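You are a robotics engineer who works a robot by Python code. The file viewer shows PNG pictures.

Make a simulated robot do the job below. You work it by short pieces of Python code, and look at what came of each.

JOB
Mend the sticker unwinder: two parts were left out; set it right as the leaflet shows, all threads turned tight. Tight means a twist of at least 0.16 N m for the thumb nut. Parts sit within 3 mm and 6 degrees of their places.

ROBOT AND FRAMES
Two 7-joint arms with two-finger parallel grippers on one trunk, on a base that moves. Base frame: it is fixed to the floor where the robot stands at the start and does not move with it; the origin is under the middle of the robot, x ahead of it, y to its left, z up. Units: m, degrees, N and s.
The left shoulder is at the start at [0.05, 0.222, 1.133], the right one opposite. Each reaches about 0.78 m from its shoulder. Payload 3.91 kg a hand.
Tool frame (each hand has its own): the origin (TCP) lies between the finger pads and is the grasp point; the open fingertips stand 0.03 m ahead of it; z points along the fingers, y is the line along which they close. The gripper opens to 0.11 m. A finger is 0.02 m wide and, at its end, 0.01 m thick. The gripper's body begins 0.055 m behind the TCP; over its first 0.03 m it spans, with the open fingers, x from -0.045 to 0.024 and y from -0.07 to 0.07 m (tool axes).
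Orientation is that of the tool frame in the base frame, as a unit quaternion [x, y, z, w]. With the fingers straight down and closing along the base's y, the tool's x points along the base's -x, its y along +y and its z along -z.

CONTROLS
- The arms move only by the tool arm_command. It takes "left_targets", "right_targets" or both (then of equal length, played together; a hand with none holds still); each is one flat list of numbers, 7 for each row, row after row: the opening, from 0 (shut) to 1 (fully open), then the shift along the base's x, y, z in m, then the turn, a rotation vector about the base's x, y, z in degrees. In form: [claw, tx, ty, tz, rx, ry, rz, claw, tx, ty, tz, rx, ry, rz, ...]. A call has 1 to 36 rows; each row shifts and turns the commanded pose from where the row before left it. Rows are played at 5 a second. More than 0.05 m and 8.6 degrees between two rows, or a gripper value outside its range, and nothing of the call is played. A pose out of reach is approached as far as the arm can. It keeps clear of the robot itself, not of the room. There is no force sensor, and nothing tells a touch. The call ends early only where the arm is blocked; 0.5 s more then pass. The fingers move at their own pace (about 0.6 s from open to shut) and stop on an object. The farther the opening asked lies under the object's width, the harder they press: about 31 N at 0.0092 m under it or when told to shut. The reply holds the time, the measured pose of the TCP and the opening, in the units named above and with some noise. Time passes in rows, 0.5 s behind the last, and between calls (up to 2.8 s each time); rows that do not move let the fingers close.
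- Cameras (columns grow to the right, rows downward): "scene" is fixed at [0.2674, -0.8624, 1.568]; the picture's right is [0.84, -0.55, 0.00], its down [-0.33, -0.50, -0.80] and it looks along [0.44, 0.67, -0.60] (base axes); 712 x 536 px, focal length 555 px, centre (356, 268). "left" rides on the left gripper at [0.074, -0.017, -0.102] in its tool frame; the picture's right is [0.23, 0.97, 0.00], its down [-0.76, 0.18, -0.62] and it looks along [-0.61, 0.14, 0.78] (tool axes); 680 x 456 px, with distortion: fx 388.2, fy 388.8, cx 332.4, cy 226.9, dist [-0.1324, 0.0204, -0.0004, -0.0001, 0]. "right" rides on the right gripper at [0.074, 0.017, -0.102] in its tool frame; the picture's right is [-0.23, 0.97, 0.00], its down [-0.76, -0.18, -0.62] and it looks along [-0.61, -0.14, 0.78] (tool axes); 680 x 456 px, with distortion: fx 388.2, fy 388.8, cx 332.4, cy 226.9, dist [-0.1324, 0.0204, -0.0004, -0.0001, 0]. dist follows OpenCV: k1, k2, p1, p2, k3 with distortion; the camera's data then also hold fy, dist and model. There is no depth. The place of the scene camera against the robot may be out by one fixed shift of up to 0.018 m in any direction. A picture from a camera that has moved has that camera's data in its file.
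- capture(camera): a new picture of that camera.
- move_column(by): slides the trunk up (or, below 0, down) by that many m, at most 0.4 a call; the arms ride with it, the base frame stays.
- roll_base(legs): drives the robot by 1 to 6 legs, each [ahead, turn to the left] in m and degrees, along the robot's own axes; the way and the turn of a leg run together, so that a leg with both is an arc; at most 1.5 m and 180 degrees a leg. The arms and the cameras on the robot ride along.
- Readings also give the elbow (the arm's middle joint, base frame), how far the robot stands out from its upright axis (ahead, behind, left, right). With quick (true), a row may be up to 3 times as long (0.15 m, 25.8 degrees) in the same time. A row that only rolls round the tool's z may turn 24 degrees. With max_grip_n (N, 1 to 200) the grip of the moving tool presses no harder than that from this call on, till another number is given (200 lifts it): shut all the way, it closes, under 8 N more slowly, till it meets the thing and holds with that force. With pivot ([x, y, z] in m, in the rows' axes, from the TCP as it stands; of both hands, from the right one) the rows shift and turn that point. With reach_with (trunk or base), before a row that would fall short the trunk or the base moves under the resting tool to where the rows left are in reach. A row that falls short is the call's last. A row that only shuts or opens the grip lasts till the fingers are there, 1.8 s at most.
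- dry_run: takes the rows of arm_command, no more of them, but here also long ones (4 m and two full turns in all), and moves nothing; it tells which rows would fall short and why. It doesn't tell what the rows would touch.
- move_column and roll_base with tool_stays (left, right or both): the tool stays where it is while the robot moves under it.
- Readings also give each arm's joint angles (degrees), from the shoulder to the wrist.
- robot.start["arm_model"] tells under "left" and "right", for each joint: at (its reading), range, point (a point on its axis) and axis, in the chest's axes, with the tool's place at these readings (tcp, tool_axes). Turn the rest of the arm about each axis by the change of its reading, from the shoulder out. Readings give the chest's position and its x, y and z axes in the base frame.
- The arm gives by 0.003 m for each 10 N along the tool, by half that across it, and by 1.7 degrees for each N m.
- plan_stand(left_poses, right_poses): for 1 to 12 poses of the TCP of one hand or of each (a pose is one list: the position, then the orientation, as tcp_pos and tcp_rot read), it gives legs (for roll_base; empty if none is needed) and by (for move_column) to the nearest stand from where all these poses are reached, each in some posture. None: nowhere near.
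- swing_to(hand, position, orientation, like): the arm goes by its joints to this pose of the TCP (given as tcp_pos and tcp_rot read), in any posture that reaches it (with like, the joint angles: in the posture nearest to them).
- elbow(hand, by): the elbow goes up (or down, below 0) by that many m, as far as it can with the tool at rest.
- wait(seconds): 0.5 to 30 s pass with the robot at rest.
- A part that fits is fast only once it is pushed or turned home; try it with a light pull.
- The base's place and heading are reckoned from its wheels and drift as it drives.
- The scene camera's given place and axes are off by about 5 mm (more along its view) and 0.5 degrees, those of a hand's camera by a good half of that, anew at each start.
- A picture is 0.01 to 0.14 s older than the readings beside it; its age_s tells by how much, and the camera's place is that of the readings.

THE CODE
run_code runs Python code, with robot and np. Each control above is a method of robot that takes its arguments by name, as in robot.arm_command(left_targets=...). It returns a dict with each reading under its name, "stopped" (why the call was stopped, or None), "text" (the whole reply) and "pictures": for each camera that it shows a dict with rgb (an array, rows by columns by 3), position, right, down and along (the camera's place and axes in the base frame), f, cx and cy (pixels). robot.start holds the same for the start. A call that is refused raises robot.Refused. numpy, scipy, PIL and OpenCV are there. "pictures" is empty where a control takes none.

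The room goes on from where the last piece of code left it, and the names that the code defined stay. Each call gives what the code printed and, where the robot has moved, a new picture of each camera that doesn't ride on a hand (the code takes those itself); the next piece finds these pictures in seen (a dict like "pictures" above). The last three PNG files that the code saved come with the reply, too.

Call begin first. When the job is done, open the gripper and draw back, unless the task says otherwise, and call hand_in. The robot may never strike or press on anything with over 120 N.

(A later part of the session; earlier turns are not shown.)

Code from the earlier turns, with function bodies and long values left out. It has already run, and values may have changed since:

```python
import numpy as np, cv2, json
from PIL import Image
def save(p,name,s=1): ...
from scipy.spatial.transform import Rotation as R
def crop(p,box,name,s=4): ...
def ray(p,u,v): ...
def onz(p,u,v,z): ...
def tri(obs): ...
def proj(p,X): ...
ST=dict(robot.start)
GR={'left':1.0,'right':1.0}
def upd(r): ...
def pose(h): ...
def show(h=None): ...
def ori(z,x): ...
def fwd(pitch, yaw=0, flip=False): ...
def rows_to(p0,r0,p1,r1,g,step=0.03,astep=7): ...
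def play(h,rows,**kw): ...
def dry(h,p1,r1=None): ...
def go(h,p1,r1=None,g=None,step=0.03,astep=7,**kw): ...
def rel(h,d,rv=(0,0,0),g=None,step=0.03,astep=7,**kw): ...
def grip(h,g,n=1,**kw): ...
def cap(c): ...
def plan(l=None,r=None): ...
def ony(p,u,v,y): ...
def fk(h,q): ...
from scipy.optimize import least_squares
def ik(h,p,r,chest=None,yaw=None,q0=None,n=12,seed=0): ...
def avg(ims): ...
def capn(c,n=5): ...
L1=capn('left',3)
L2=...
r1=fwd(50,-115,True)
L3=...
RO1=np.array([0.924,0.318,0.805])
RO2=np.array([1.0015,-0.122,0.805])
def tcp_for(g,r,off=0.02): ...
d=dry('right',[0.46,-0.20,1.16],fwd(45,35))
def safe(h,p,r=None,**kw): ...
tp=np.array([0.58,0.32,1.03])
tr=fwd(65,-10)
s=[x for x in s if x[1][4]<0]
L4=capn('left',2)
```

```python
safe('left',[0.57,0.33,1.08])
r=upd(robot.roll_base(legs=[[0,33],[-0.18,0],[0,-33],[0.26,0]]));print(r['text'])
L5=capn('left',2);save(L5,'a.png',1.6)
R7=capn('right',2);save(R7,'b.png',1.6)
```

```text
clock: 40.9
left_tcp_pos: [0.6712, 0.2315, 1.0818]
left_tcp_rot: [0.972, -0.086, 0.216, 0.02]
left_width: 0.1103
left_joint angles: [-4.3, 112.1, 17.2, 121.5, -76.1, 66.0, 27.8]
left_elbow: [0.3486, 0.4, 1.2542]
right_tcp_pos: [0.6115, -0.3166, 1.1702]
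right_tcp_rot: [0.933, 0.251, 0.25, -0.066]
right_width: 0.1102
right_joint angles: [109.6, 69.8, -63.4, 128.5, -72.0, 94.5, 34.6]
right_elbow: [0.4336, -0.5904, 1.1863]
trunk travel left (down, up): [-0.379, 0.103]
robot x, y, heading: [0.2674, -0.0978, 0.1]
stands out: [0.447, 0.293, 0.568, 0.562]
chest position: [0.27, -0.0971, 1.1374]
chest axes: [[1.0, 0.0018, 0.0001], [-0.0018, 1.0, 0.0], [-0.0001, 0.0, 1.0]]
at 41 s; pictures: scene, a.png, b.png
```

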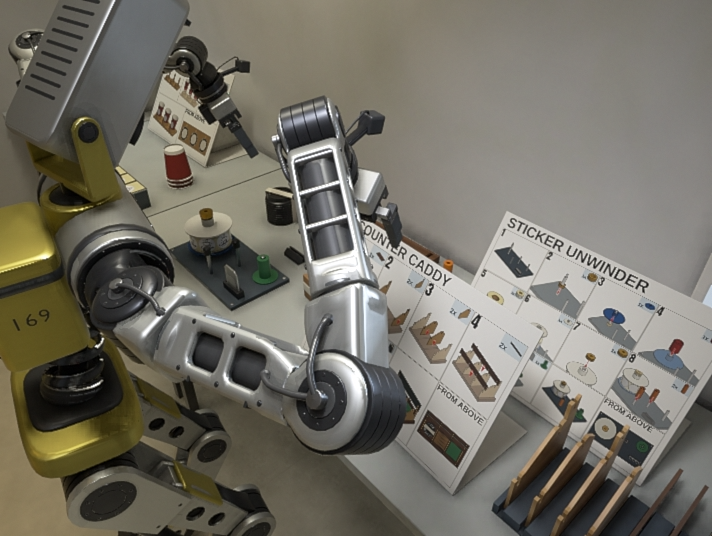

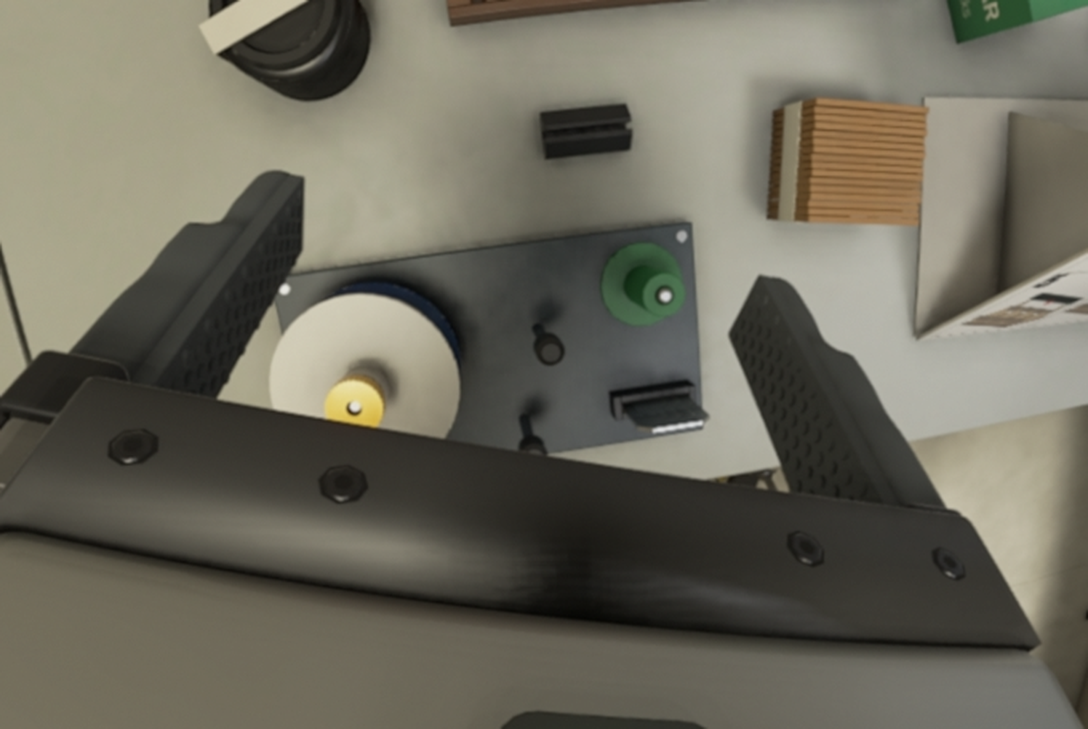

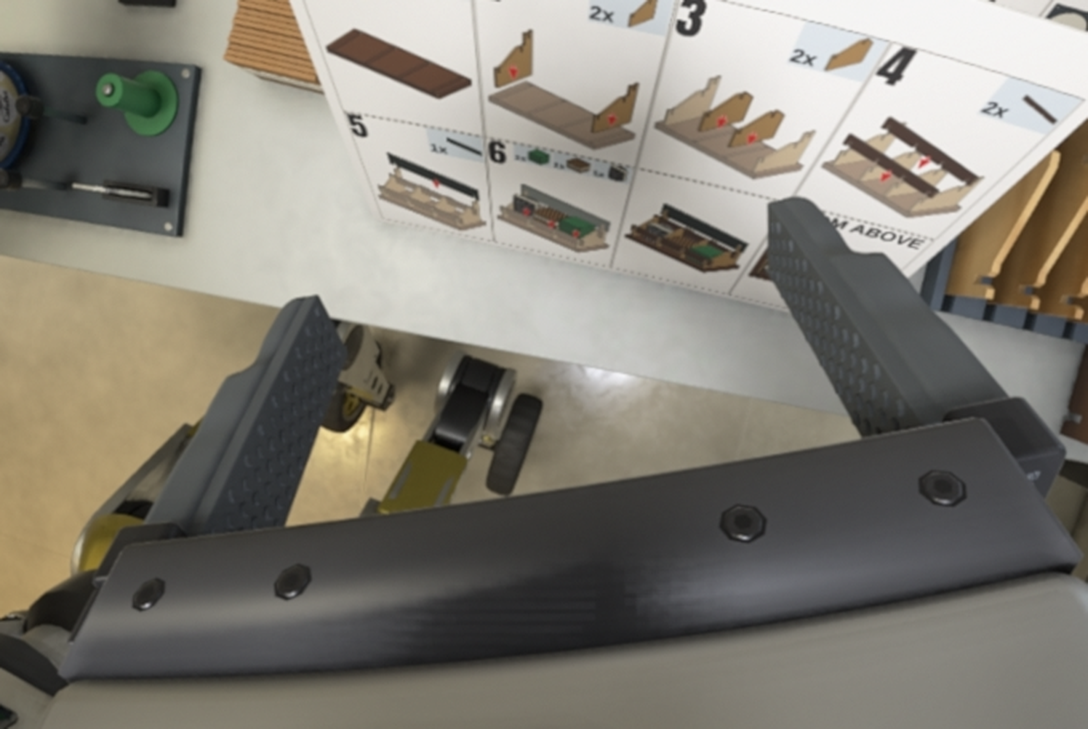

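```python
r=upd(robot.roll_base(legs=[[0.10,0]]));print(ST['robot x, y, heading'],ST['chest position'])
rG=fwd(62,-30)
safe('left',[0.86,0.06,1.02],rG);show('left')
L6=capn('left',3)
safe('left',tcp_for(RO2,rG)+[-0.02,0.012,0.115],rG);show('left')
L7=capn('left',3);save(L6,'a.png',2);save(L7,'b.png',2)
print(proj(L6,RO2+[0,0,0.011])*2,proj(L7,RO2+[0,0,0.011])*2)
```

```text
[0.3686, -0.101, 0.2] [0.3693, -0.097, 1.1368]
left p [0.8608 0.0611 1.0233] z [ 0.402 -0.235 -0.885] y [-0.495 -0.869  0.006] w 0.1103 q [-46.2, 140.2, 44.2, 110.3, -77.1, 42.5, 30.5] elb [0.6001, 0.3036, 1.2913]
Traceback (most recent call last):
  File "code19", line 6, in <module>
    safe('left',tcp_for(RO2,rG)+[-0.02,0.012,0.115],rG);show('left')
    ~~~~^^^^^^^^^^^^^^^^^^^^^^^^^^^^^^^^^^^^^^^^^^^^^^^
  File "code17", line 7, in safe
    raise RuntimeError(t)
RuntimeError: left hand would fall short: row 2, 3, 4, 5 (row 2: joint 1, 2 at its end (1 is at the shoulder); short by 0.01 m and 0.0 degrees; another posture of the arm reaches the last pose; with reach_with the robot looks for a place from which the rows are in reach)
at 45 s; pictures: scene
```

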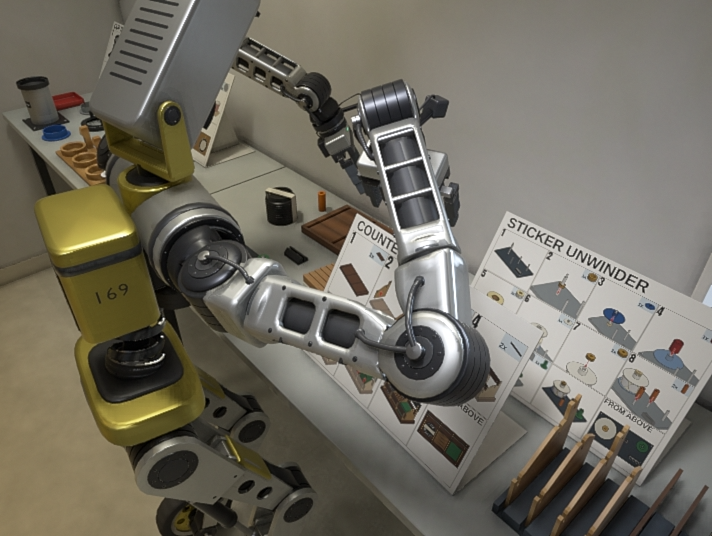

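```python
safe('left',[0.80,0.24,1.08],fwd(62,-10));show('left')
tp=np.array([0.86,0.18,1.06]);tr=fwd(62,-15)
s=ik('left',tp,tr,q0=[90,50,-88,90,-95,75,30]);print(s[:6])
s=[x for x in s if x[1][4]<0 and x[1][1]<85 and x[1][0]>40]
r=upd(robot.swing_to(hand='left',position=tp.tolist(),orientation=tr.as_quat().tolist(),like=s[0][1].tolist()));show('left')
safe('left',[0.90,0.02,1.0],rG);show('left')
L6=capn('left',3)
safe('left',tcp_for(RO2,rG)+[-0.02,0.012,0.115],rG);show('left')
L7=capn('left',3);save(L6,'a.png',2);save(L7,'b.png',2)
print(proj(L6,RO2+[0,0,0.011])*2,proj(L7,RO2+[0,0,0.011])*2)
```

```text
left p [0.7978 0.2393 1.0764] z [ 0.466 -0.081 -0.881] y [-0.18  -0.984 -0.004] w 0.1103 q [-18.5, 106.9, 31.1, 118.3, -83.2, 67.2, 27.8] elb [0.4655, 0.4074, 1.224]
[(0.6726709587158403, array([100.,  65., -85., 109., -95.,  77.,  30.]), array([0.56 , 0.387, 1.166])), (0.6726815693772762, array([100.,  65., -85., 109., -95.,  77.,  30.]), array([0.56 , 0.387, 1.166])), (0.6873044941582772, array([ 96.,  65., -80., 109., -96.,  79.,  30.]), array([0.563, 0.387, 1.158])), (0.7725783648459362, array([  76.,   61.,  -56.,  109., -103.,   89.,   28.]), array([0.576, 0.379, 1.113])), (0.7853391261631971, array([-32., 129.,  31., 109., -73.,  49.,  27.]), array([0.536, 0.352, 1.296])), (0.8053140677309395, array([  70.,   59.,  -48.,  109., -106.,   93.,   27.]), array([0.581, 0.373, 1.097]))]
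left p [0.8596 0.1806 1.0599] z [ 0.454 -0.122 -0.883] y [-0.258 -0.966  0.001] w 0.1103 q [98.9, 65.1, -83.3, 108.8, -95.3, 78.3, 29.8] elb [0.5592, 0.3851, 1.1593]
left p [0.9007 0.0183 1.0006] z [ 0.404 -0.232 -0.885] y [-0.498 -0.867  0.   ] w 0.1103 q [91.1, 39.6, -85.5, 99.1, -102.5, 70.9, 31.4] elb [0.6617, 0.3007, 1.1416]
left p [ 0.9737 -0.1053  0.936 ] z [ 0.406 -0.233 -0.884] y [-0.499 -0.866 -0.001] w 0.1103 q [85.0, 11.2, -88.1, 66.2, -107.5, 63.8, 28.0] elb [0.7148, 0.1642, 1.1132]
[[873.954   -2.3941]] [[644.2253 259.7123]]
at 55 s; pictures: scene, a.png, b.png
```

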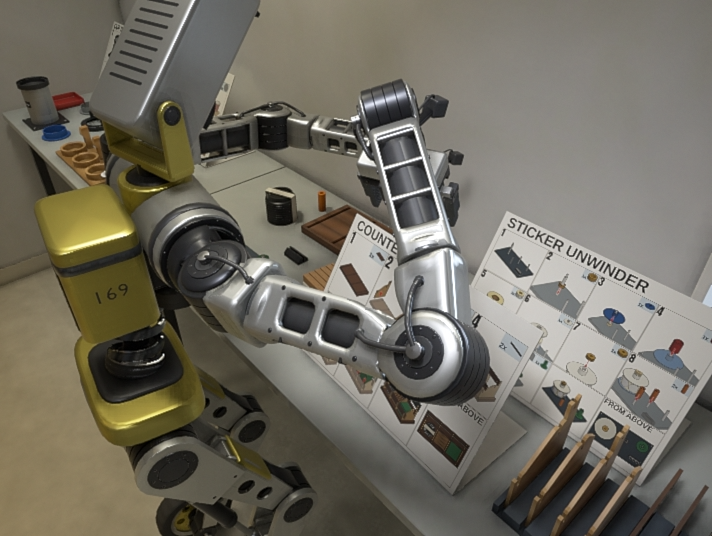

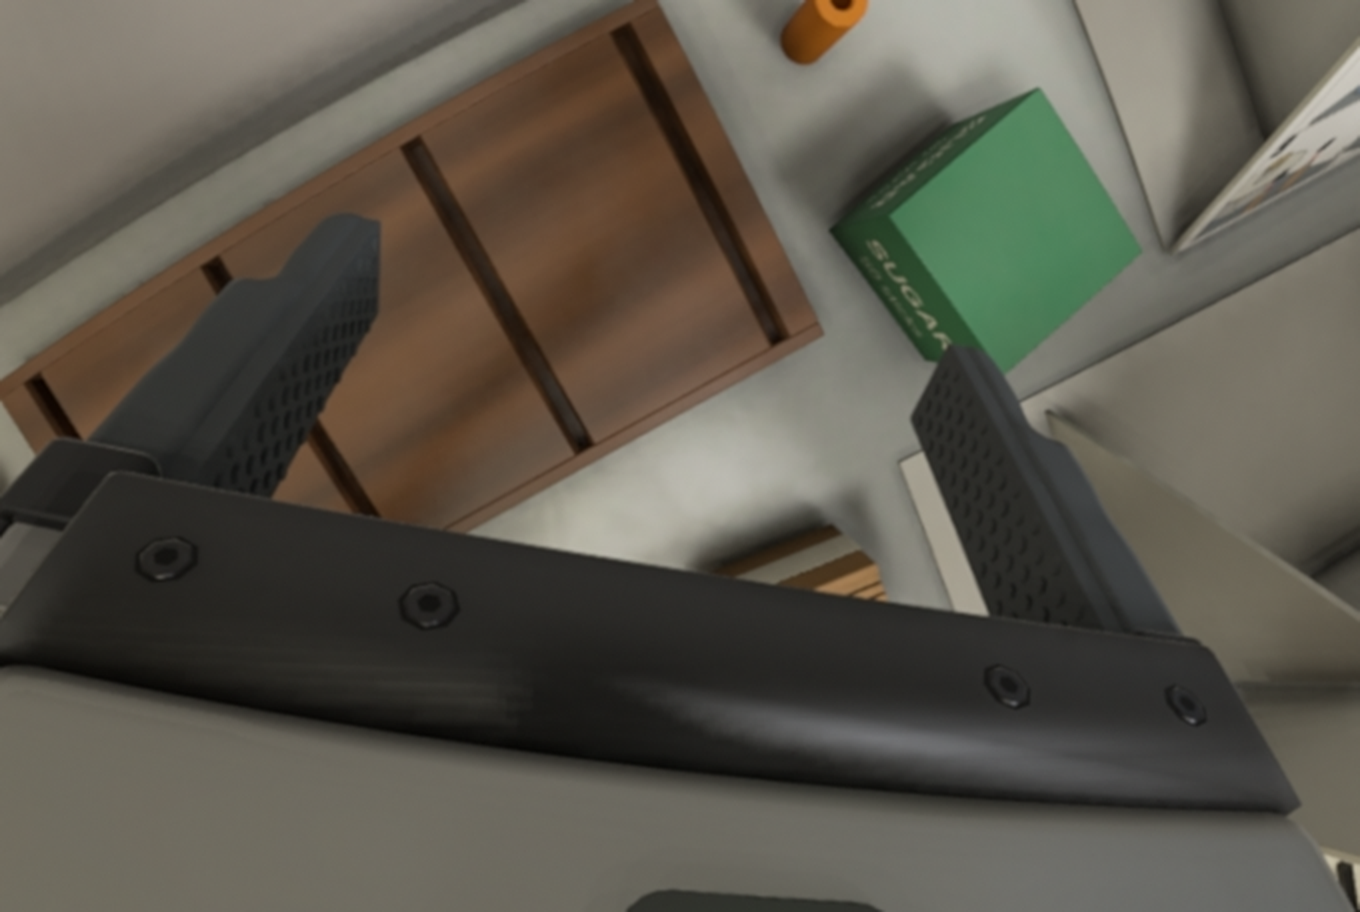

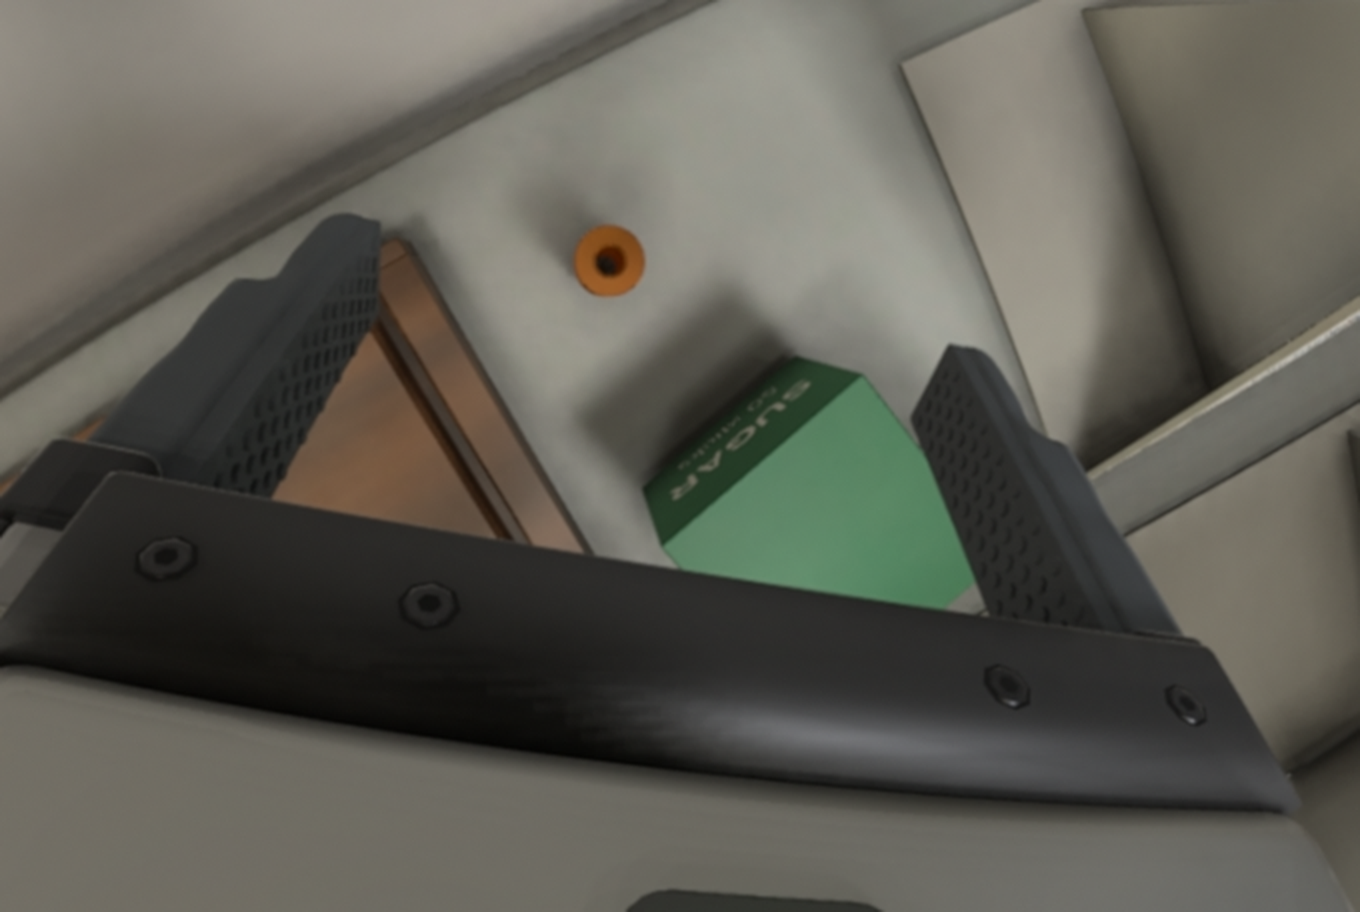

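```python
print('top',tri([(L6,843/2,1/2),(L7,609/2,260/2)]))
print('box A',tri([(L6,890/2,217/2),(L7,663/2,544/2)]),'B',tri([(L6,1039/2,89/2),(L7,862/2,374/2)]),'Abot',tri([(L6,832/2,230/2),(L7,643/2,488/2)]))
print('tray',tri([(L6,655/2,1/2),(L7,402/2,239/2)]))
print(onz(L7,609/2,260/2,0.816), onz(L7,573/2,260/2,0.816)-onz(L7,645/2,260/2,0.816))
def toolcam(p,h):
    t,r=pose(h);M=r.as_matrix();q=dict(p)
    q['position']=M.T@(p['position']-t)
    for k in('right','down','along'): q[k]=M.T@p[k]
    return q
TL=toolcam(L7,'left');print({k:TL[k] for k in('position','right','down','along')})
print(proj(TL,[[0.01,-0.055,0.03],[0.01,0.055,0.03],[-0.01,-0.055,0.03],[-0.01,0.055,0.03]])*2)
print('tips',tri([(TL,379/2,222/2)]+[(TL,379/2,222/2)][:0]) if 0 else '',onz(TL,379/2,222/2,0.03),onz(TL,951/2,347/2,0.03),onz(TL,379/2,312/2,0.03),onz(TL,912/2,420/2,0.03))
```

```text
top (array([ 1.005 , -0.112 ,  0.8094]), [0.0, 0.0])
box A (array([ 0.9169, -0.0985,  0.8277]), [0.0003, 0.0003]) B (array([ 0.9479, -0.1742,  0.8288]), [0.0005, 0.0005]) Abot (array([ 0.9178, -0.0982,  0.7569]), [0.0002, 0.0002])
tray (array([ 1.037 , -0.0462,  0.772 ]), [0.0003, 0.0003])
[ 1.0048 -0.1116  0.816 ] [0.007  0.0211 0.    ]
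{'position': array([ 0.0731, -0.0165, -0.1025]), 'right': array([ 0.2271,  0.9739, -0.001 ]), 'down': array([-0.7613,  0.1769, -0.6238]), 'along': array([-0.6072,  0.1424,  0.7816])}
[[377.7915 224.4895]
 [940.8304 343.4688]
 [376.0095 319.5347]
 [901.0502 422.1048]]
tips  [ 0.0105 -0.0548  0.03  ] [0.0098 0.0574 0.03  ] [-0.0082 -0.0544  0.03  ] [-0.0089  0.0571  0.03  ]
at 55 s; pictures: none, as the robot has not moved
```

```python
RO2=np.array([1.0045,-0.1125,0.799])
safe('left',tcp_for(RO2,rG)+[0,0,0.05],rG,g=0.5)
L8=capn('left',2);print(onz(L8,*proj(L8,RO2+[0,0,0.012])[0],0.811),proj(L8,RO2+[0,0,0.012])*2)
save(L8,'a.png',2);show('left')
dry('left',tcp_for(RO2,rG))
```

```text
[ 1.0045 -0.1125  0.811 ] [[645.926  343.1116]]
left p [ 0.9954 -0.1071  0.8692] z [ 0.409 -0.239 -0.881] y [-0.502 -0.865  0.001] w 0.0549 q [78.4, 5.7, -89.6, 53.0, -108.8, 55.7, 21.5] elb [0.7127, 0.1364, 1.077]
every row is in reach
at 56 s; pictures: scene, a.png
```

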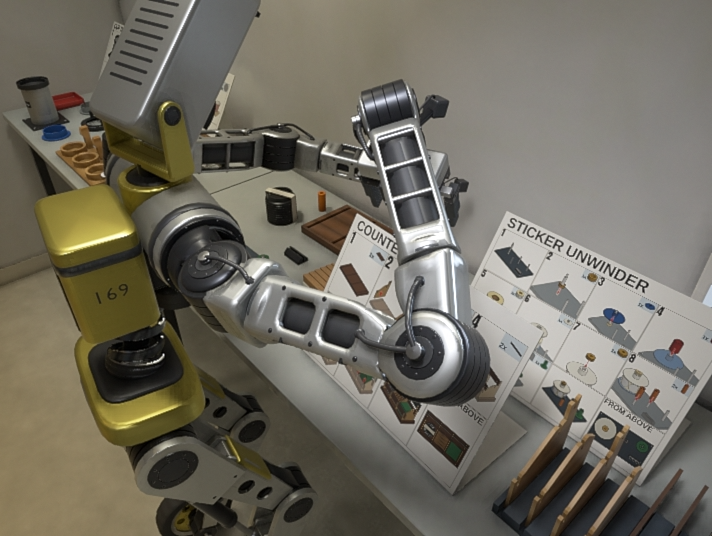

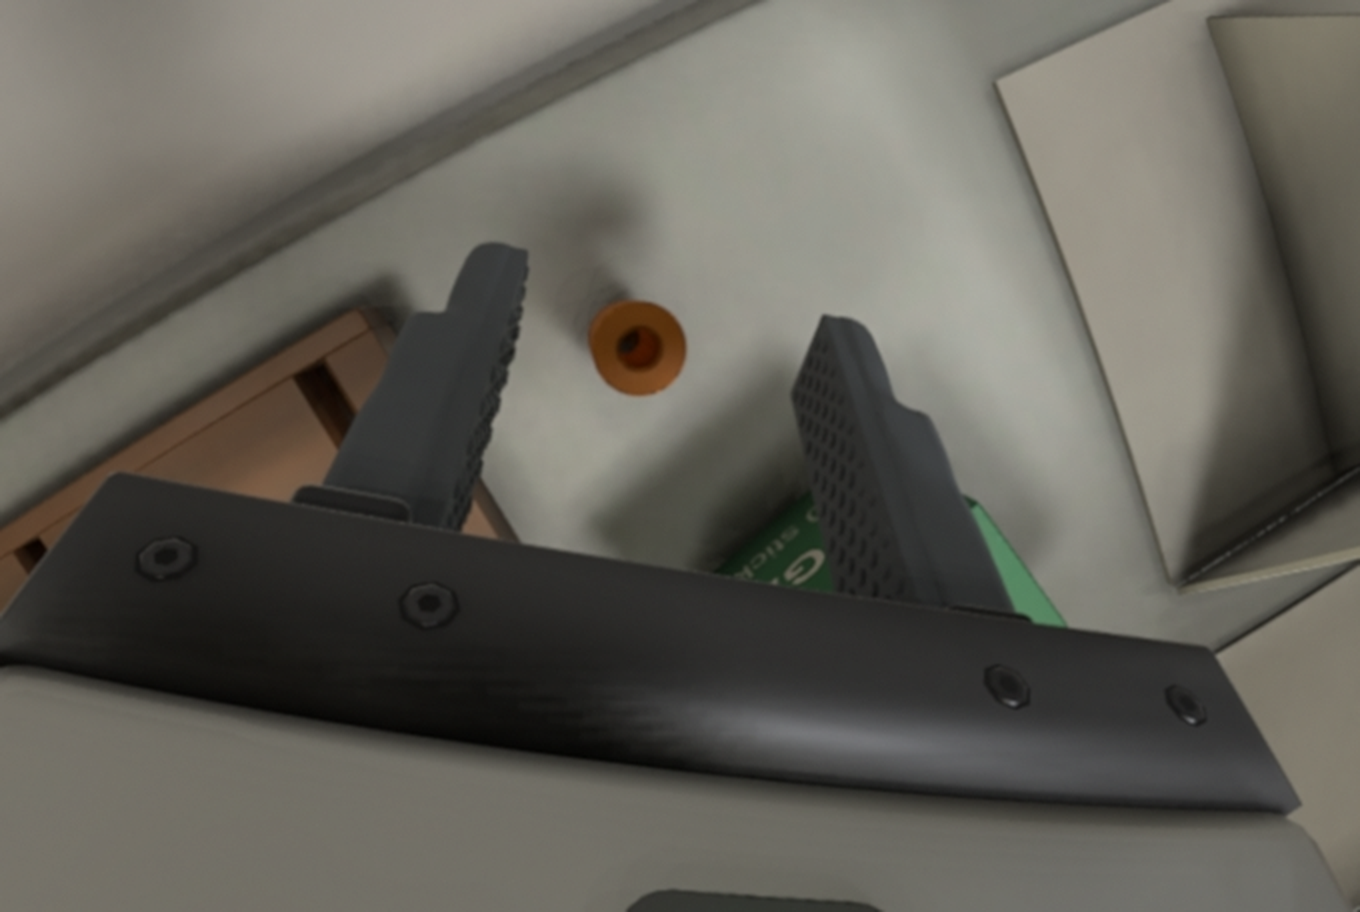

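```python
TL=toolcam(L8,'left')
a,b=onz(TL,528/2,251/2,0.03),onz(TL,824/2,316/2,0.03);print(a,b,(a+b)/2)
X=onz(L8,639/2,348/2,0.811);print(X)
yb=(a[1]+b[1])/2
RO2=np.r_[(X-yb*rG.as_matrix()[:,1])[:2],0.799];print(RO2)
def fine(h,p,r=None,tol=0.0004,n=3,**kw):
    p0,r0=pose(h); r=r0 if r is None else r
    for i in range(n):
        x=go(h,p,r,**kw)
        if x.get('stopped'): break
        p0,r0=pose(h)
        if np.linalg.norm(p0-p)<tol and (r*r0.inv()).magnitude()<np.radians(0.3): break
    print('err mm',((p0-p)*1000).round(1),'deg',(r0*r.inv()).as_rotvec(degrees=True).round(2))
fine('left',tcp_for(RO2,rG)+[0,0,0.025],rG,step=0.012)
fine('left',tcp_for(RO2,rG),rG,step=0.008)
L9=capn('left',2);save(L9,'a.png',2);show('left')
print(proj(L9,RO2+[0,0,0.012])*2)
```

```text
[ 0.011 -0.028  0.03 ] [0.0108 0.0294 0.03  ] [0.0109 0.0007 0.03  ]
[ 1.0039 -0.1106  0.811 ]
[ 1.0043 -0.11    0.799 ]
err mm [-0.4  0.4  0.9] deg [0.22 0.16 0.07]
err mm [ 0.4  0.5 -0.7] deg [0.12 0.18 0.04]
left p [ 0.9966 -0.1048  0.816 ] z [ 0.404 -0.233 -0.885] y [-0.499 -0.866 -0.   ] w 0.0549 q [73.4, 3.1, -90.7, 46.1, -109.6, 50.7, 18.1] elb [0.7072, 0.1221, 1.0515]
[[678.0736 369.5016]]
at 60 s; pictures: scene, a.png
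```

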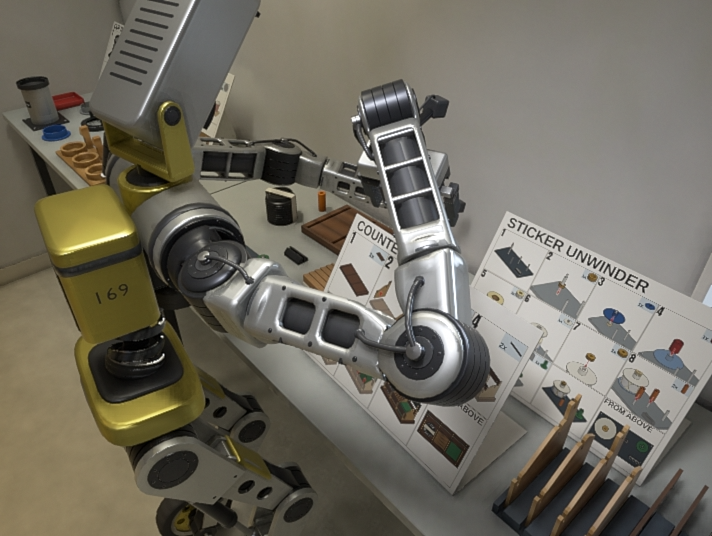

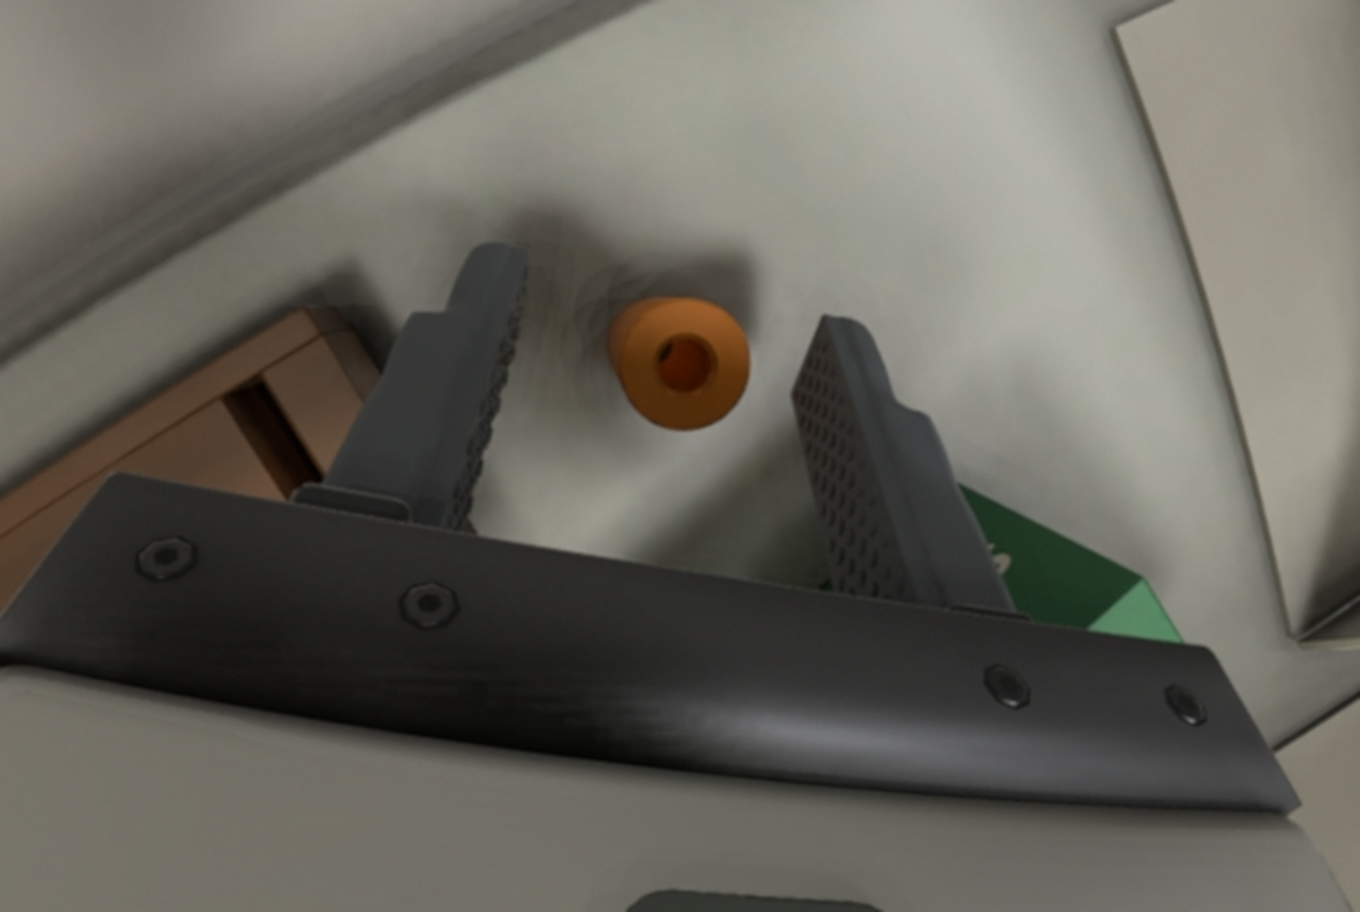

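```python
grip('left',0.28,2)
grip('left',0.0,2,max_grip_n=15);show('left')
ZG2=pose('left')[0][2]
La=capn('left',1);save(La,'a.png',1.5)
rel('left',[0,0,0.02],step=0.01);rel('left',[0,0,0.09]);show('left')
Lb=capn('left',1);save(Lb,'b.png',1.5)
```

```text
left p [ 0.9964 -0.1046  0.8157] z [ 0.411 -0.236 -0.881] y [-0.498 -0.867  0.   ] w 0.0208 q [73.3, 3.5, -90.8, 46.9, -110.0, 50.2, 18.8] elb [0.7041, 0.12, 1.0527]
left p [ 0.9976 -0.1047  0.9259] z [ 0.411 -0.234 -0.881] y [-0.498 -0.867 -0.002] w 0.0013 q [83.7, 7.7, -87.2, 56.7, -106.4, 61.6, 21.7] elb [0.7166, 0.1458, 1.104]
at 64 s; pictures: scene, a.png, b.png
```

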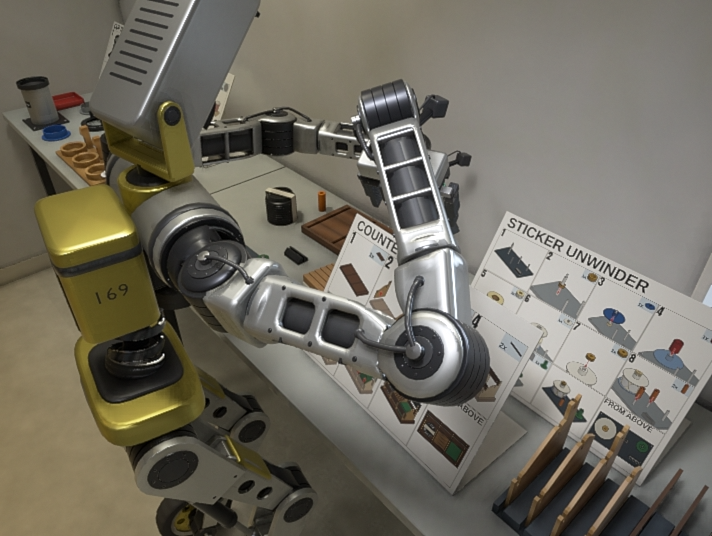

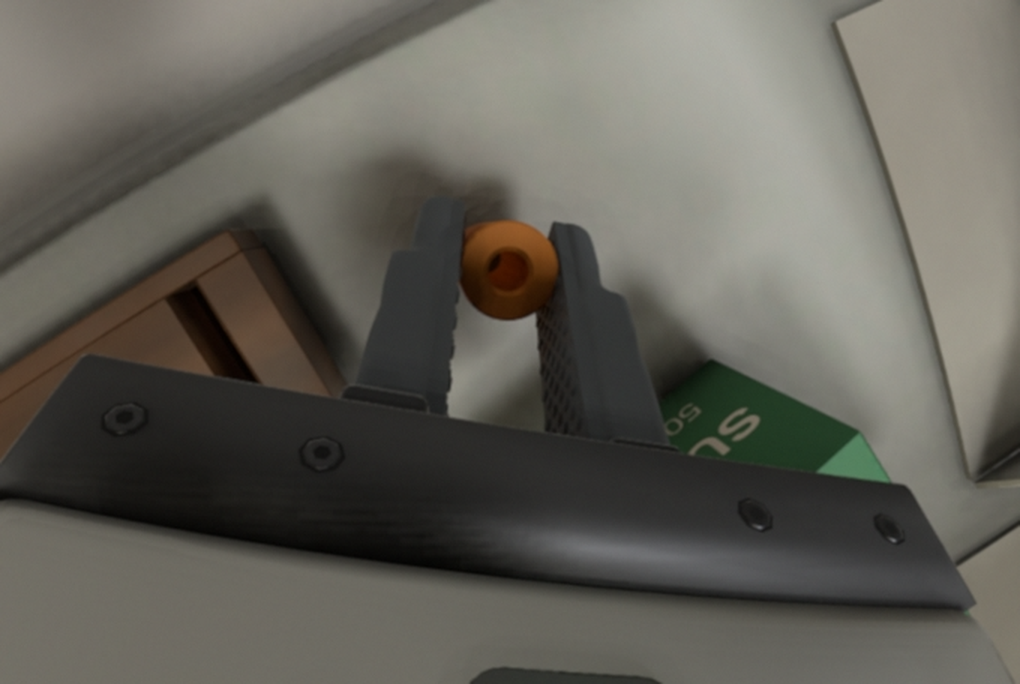

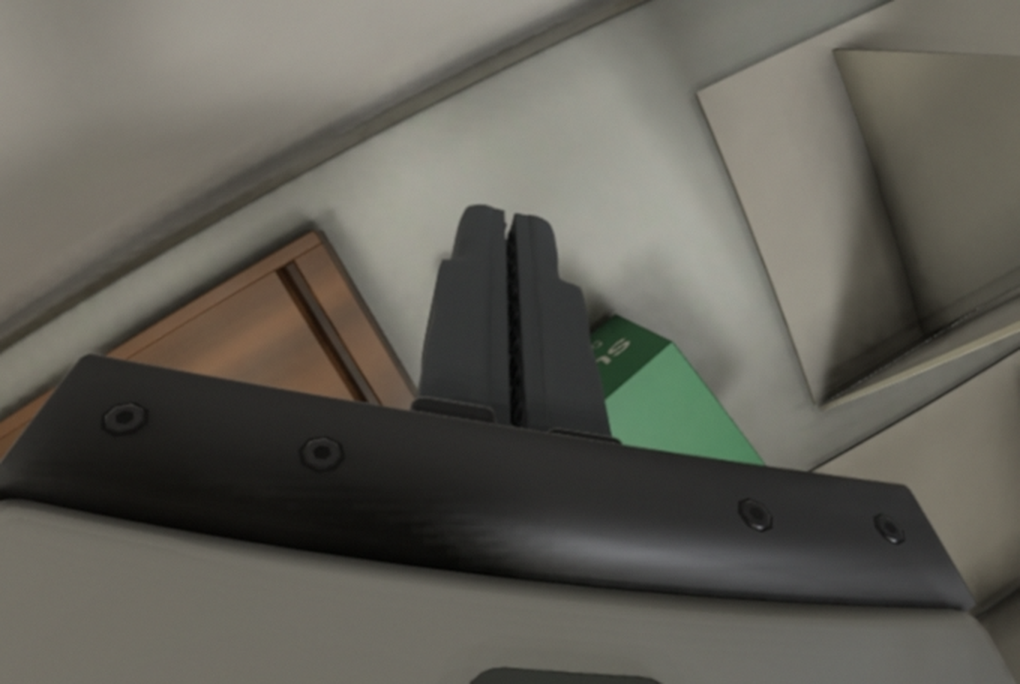

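```python
grip('left',1.0,1)
Lc=capn('left',3);save(Lc,'a.png',2);show('left')
print(proj(Lc,RO2+[0,0,0.012])*2)
```

```text
left p [ 0.9966 -0.1038  0.9268] z [ 0.411 -0.236 -0.881] y [-0.498 -0.867  0.   ] w 0.1096 q [83.7, 7.6, -87.2, 56.7, -106.4, 61.7, 21.8] elb [0.7166, 0.1458, 1.104]
[[632.9324 340.5114]]
at 65 s; pictures: scene, a.png
```

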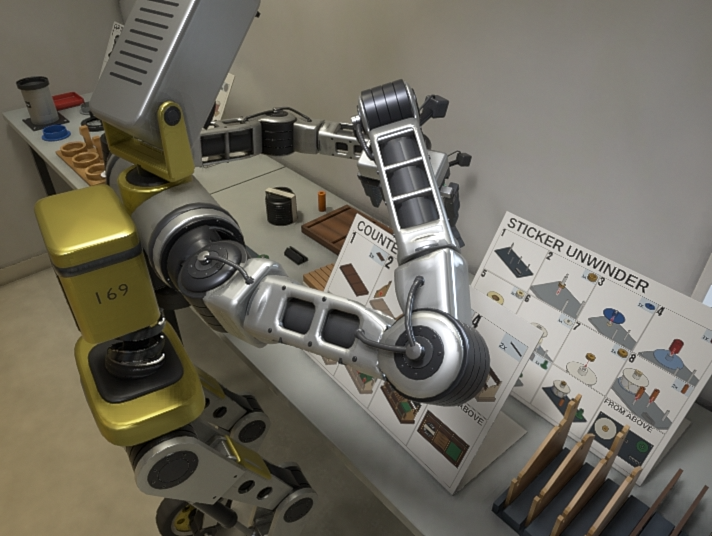

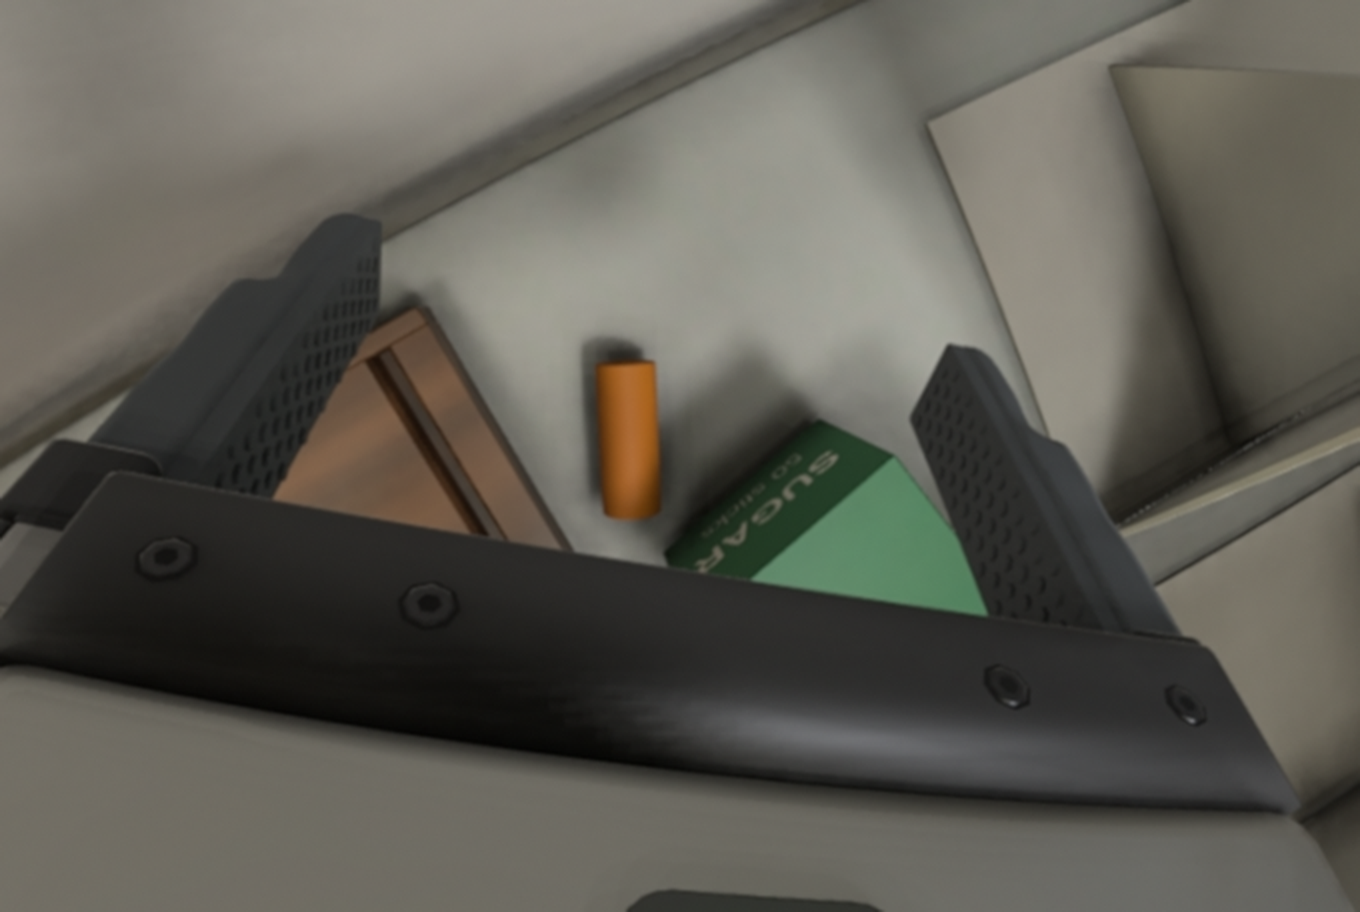

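```python
def orange(p,box=None):
    hsv=cv2.cvtColor(p['rgb'],cv2.COLOR_RGB2HSV)
    m=((hsv[...,0]>8)&(hsv[...,0]<20)&(hsv[...,1]>185)).astype(np.uint8)
    return m
pts=[onz(Lc,u/2,v/2,0.768) for u,v in[(598,364),(654,361),(603,516),(661,514)]]
print(np.array(pts));print(np.linalg.norm(pts[0]-pts[2]),np.linalg.norm(pts[0]-pts[1]))
print(L7['position'],L8['position'],L9['position'],La['position'])
ims=[Image.fromarray(p['rgb']).crop((280,110,400,230)).resize((600,600),Image.BICUBIC) for p in (L7,L8,L9,La)]
W=Image.new('RGB',(1200,1200))
for i,im in enumerate(ims): W.paste(im,((i%2)*600,(i//2)*600))
W.save('a.png')
```

```text
[[ 0.9976 -0.0974  0.768 ]
 [ 0.992  -0.1171  0.768 ]
 [ 0.9431 -0.0803  0.768 ]
 [ 0.9363 -0.1013  0.768 ]]
0.05708913151985976 0.020476525320176468
[ 0.9963 -0.0994  1.0608] [ 1.0179 -0.1005  0.9945] [ 1.0206 -0.0985  0.9412] [ 1.0196 -0.0976  0.9414]
at 65 s; pictures: a.png
```

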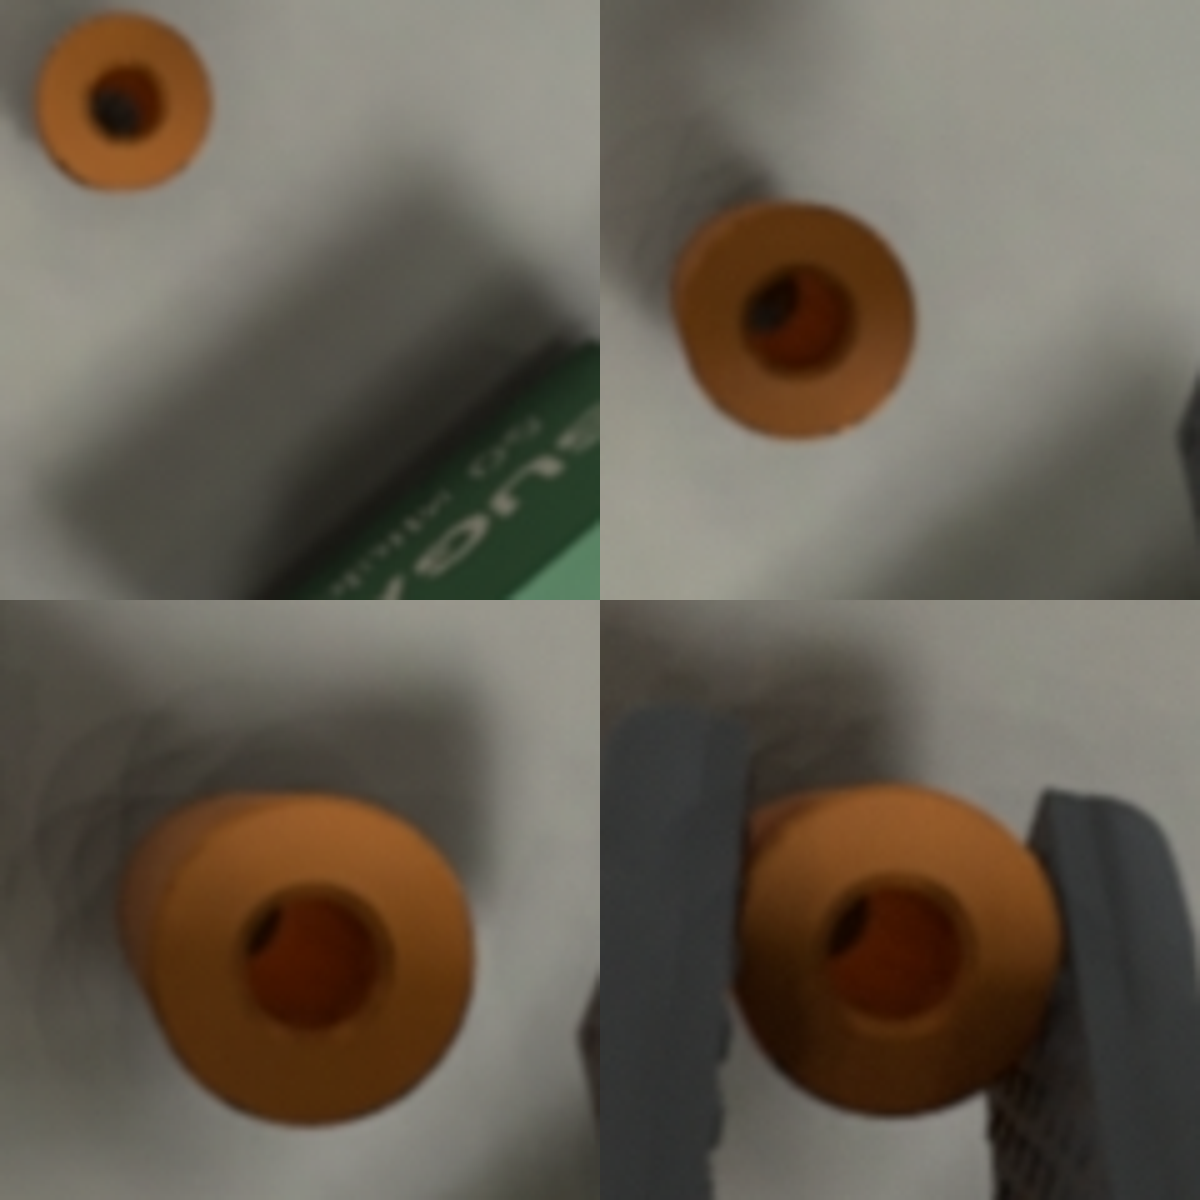

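```python
def blob(p,u,v,rad=6,sign=1):
    g=p['rgb'].astype(float).mean(2)*sign
    for _ in range(3):
        x0,y0=int(round(u)),int(round(v));xs=np.arange(max(0,x0-rad),min(g.shape[1],x0+rad+1));ys=np.arange(max(0,y0-rad),min(g.shape[0],y0+rad+1))
        w=g[np.ix_(ys,xs)];X,Y=np.meshgrid(xs,ys);m=(X-u)**2+(Y-v)**2<=rad**2
        th=(w[m].max()+np.percentile(w[m],25))/2;ww=np.clip(w-th,0,(w[m].max()-th)*0.4)*m
        u,v=(ww*X).sum()/ww.sum(),(ww*Y).sum()/ww.sum()
    return u,v
def px(u,v,s=2): return (u+.5)/s-.5,(v+.5)/s-.5
OB={'sBL':[(L1,493,218),(L2,902,88),(L4,519,173)],'sFL':[(L2,657,194),(L4,560,463)],'sFR':[(L2,814,526),(L4,1073,397),(L3,965,94)],'sBR':[(L4,1072,128),(L3,1197,79)]}
OB={k:[(p,*blob(p,*px(u,v))) for p,u,v in o] for k,o in OB.items()}
O2={'nut':[(L1,321,169),(L2,863,310),(L4,676,300)],'green':[(L1,14,185),(L4,1085,184),(L3,1160,126)],'cap1':[(L1,123,13),(L2,802,452),(L4,903,408),(L3,1000,35)],'cap2':[(L1,122,153),(L4,936,247),(L3,1139,45)],
 'cBL':[(L1,511,232),(L2,910,63),(L4,499,157)],'cFL':[(L2,638,184),(L4,547,479)],'cFR':[(L2,808,535),(L4,1084,409),(L3,955,102)]}
OB.update({k:[(p,*px(u,v)) for p,u,v in o] for k,o in O2.items()})
for k,o in OB.items(): print(k,tri(o))
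def fixcam(p,c):
    M=np.stack([p['right'],p['down'],p['along']],1);U,_,Vt=np.linalg.svd(M);M=U@Vt
    q=dict(p);q['position']=np.array(p['position'])+M@c[:3];M2=M@R.from_rotvec(c[3:6]).as_matrix()
    q['right'],q['down'],q['along']=M2.T;return q
def ba(OB,extra=None):
    ks=list(OB);X0=np.concatenate([tri(OB[k])[0] for k in ks])
    def f(x):
        c=x[:6];out=[]
        for i,k in enumerate(ks):
            for p,u,v in OB[k]: out+=list((proj(fixcam(p,c),x[6+3*i:9+3*i])[0]-[u,v])/0.8)
        if extra: out+=list(extra(c))
        return np.r_[out,c[:3]/0.003,c[3:]/np.radians(0.3)]
    s=least_squares(f,np.r_[np.zeros(6),X0],loss='soft_l1',x_scale=0.001)
    cov=np.linalg.inv(s.jac.T@s.jac)
    print('c mm',s.x[:3]*1e3,'deg',np.degrees(s.x[3:6]),'sd',np.sqrt(np.diag(cov))[:3]*1e3,'rms',np.sqrt(np.mean(s.fun**2)))
    return s.x[:6],{k:s.x[6+3*i:9+3*i] for i,k in enumerate(ks)}
CL,PT=ba(OB)
for k,v in PT.items(): print(k,v)
f=lambda o:tri([(fixcam(p,CL),*px(u,v)) for p,u,v in o])
print('Abot',f([(L6,832,230),(L7,643,488),(Lc,666,553)]),'Bbot',f([(L7,795,356),(Lc,818,420)]),'top',f([(L6,843,1),(L7,609,260),(L8,639,348),(L9,685,364)]))
print('leaflet foot',f([(L7,901,66),(L8,996,82),(Lc,927,124)]))
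```

```text
sBL (array([0.645 , 0.3665, 0.7651]), [0.0016, 0.0008, 0.0021])
sFL (array([0.5031, 0.3468, 0.767 ]), [0.0011, 0.0011])
sFR (array([0.5427, 0.0769, 0.7888]), [0.0055, 0.0066, 0.0012])
sBR (array([0.6779, 0.1019, 0.7932]), [0.0029, 0.0029])
nut (array([0.5922, 0.3012, 0.8685]), [0.0003, 0.0008, 0.0011])
green (array([0.6505, 0.11  , 0.8217]), [0.0004, 0.002, 0.0017])
cap1 (array([0.5479, 0.1955, 0.8347]), [0.0007, 0.0014, 0.0008, 0.0011])
cap2 (array([0.6173, 0.1847, 0.8309]), [0.0009, 0.0018, 0.0014])
cBL (array([0.6525, 0.3768, 0.7608]), [0.0012, 0.0012, 0.0017])
cFL (array([0.4937, 0.3536, 0.7615]), [0.0001, 0.0001])
cFR (array([0.5364, 0.053 , 0.7621]), [0.0013, 0.0013, 0.0016])
c mm [-0.6814  1.7741 -1.7926] deg [-0.0486  0.1837  0.0443] sd [1.3112 1.4656 0.9863] rms 0.9955988218409721
sBL [0.6443 0.3668 0.7704]
sFL [0.5033 0.3465 0.7724]
sFR [0.5436 0.0805 0.7943]
sBR [0.6781 0.1028 0.7962]
nut [0.5916 0.302  0.8735]
green [0.6505 0.1116 0.8251]
cap1 [0.5482 0.197  0.8389]
cap2 [0.6172 0.1861 0.8343]
cBL [0.6517 0.377  0.7658]
cFL [0.4938 0.3532 0.7667]
cFR [0.5369 0.0544 0.7667]
Abot (array([ 0.9164, -0.0976,  0.7601]), [0.0002, 0.0002, 0.0003]) Bbot (array([ 0.9476, -0.1711,  0.7632]), [0.0004, 0.0004]) top (array([ 1.0033, -0.1105,  0.8137]), [0.0003, 0.0008, 0.0009, 0.0004])
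leaflet foot (array([ 1.0431, -0.2477,  0.7585]), [0.0002, 0.0002, 0.0003])
at 65 s; pictures: none, as the robot has not moved
```

```python
OB2={k:v for k,v in OB.items() if k not in('sFR','sBR')}
for k,o in {'Abot':[(L6,832,230),(L7,643,488),(Lc,666,553)],'top':[(L6,843,1),(L7,609,260),(L8,639,348),(L9,685,364)],'foot':[(L7,901,66),(L8,996,82),(Lc,927,124),(L9,1113,30)],'B':[(L6,1039,89),(L7,862,374),(Lc,892,456),(L9,1144,579)]}.items():
    OB2[k]=[(p,*px(u,v)) for p,u,v in o]
CL,PT=ba(OB2)
for k,v in PT.items(): print(k,v)
TLn=dict(L8);TLn['position']=np.array([0.074,-0.017,-0.102])
def nomcam(h,ps):
    pass
tl=[]
for i in range(10):
    p=cap('left');tl.append(toolcam(p,'left'))
TL=avg(tl);print(TL['position'],TL['right'],TL['down'],TL['along'])
TLc=fixcam(TL,CL);print(TLc['position'])
for u,v in [(379,222),(951,347),(379,312),(912,420),(528,251),(824,316),(793,395)]: print(onz(TLc,*px(u,v),0.03))
```

```text
c mm [-0.3347  2.249  -1.1827] deg [0.0346 0.1123 0.0555] sd [0.9358 1.2001 0.7828] rms 0.5779706161669138
sBL [0.6441 0.3668 0.7706]
sFL [0.5032 0.3466 0.7722]
nut [0.5915 0.3021 0.8738]
green [0.65   0.1123 0.8258]
cap1 [0.548  0.1974 0.8394]
cap2 [0.6168 0.1866 0.835 ]
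cBL [0.6515 0.3769 0.766 ]
cFL [0.4938 0.3533 0.7666]
cFR [0.5367 0.0552 0.767 ]
Abot [ 0.9163 -0.0975  0.7596]
top [ 1.0031 -0.1104  0.8132]
foot [ 1.043  -0.248   0.7574]
B [ 0.9465 -0.1719  0.8342]
[ 0.0742 -0.0166 -0.1018] [ 0.2259  0.9741 -0.0014] [-0.7622  0.1757 -0.6231] [-0.6066  0.1419  0.7822]
[ 0.0731 -0.0167 -0.1041]
[ 0.0103 -0.0553  0.03  ]
[0.0093 0.0582 0.03  ]
[-0.0086 -0.0549  0.03  ]
[-0.0096  0.0578  0.03  ]
[ 0.0102 -0.0276  0.03  ]
[0.0097 0.0303 0.03  ]
[-0.0094  0.0304  0.03  ]
at 65 s; pictures: none, as the robot has not moved
```

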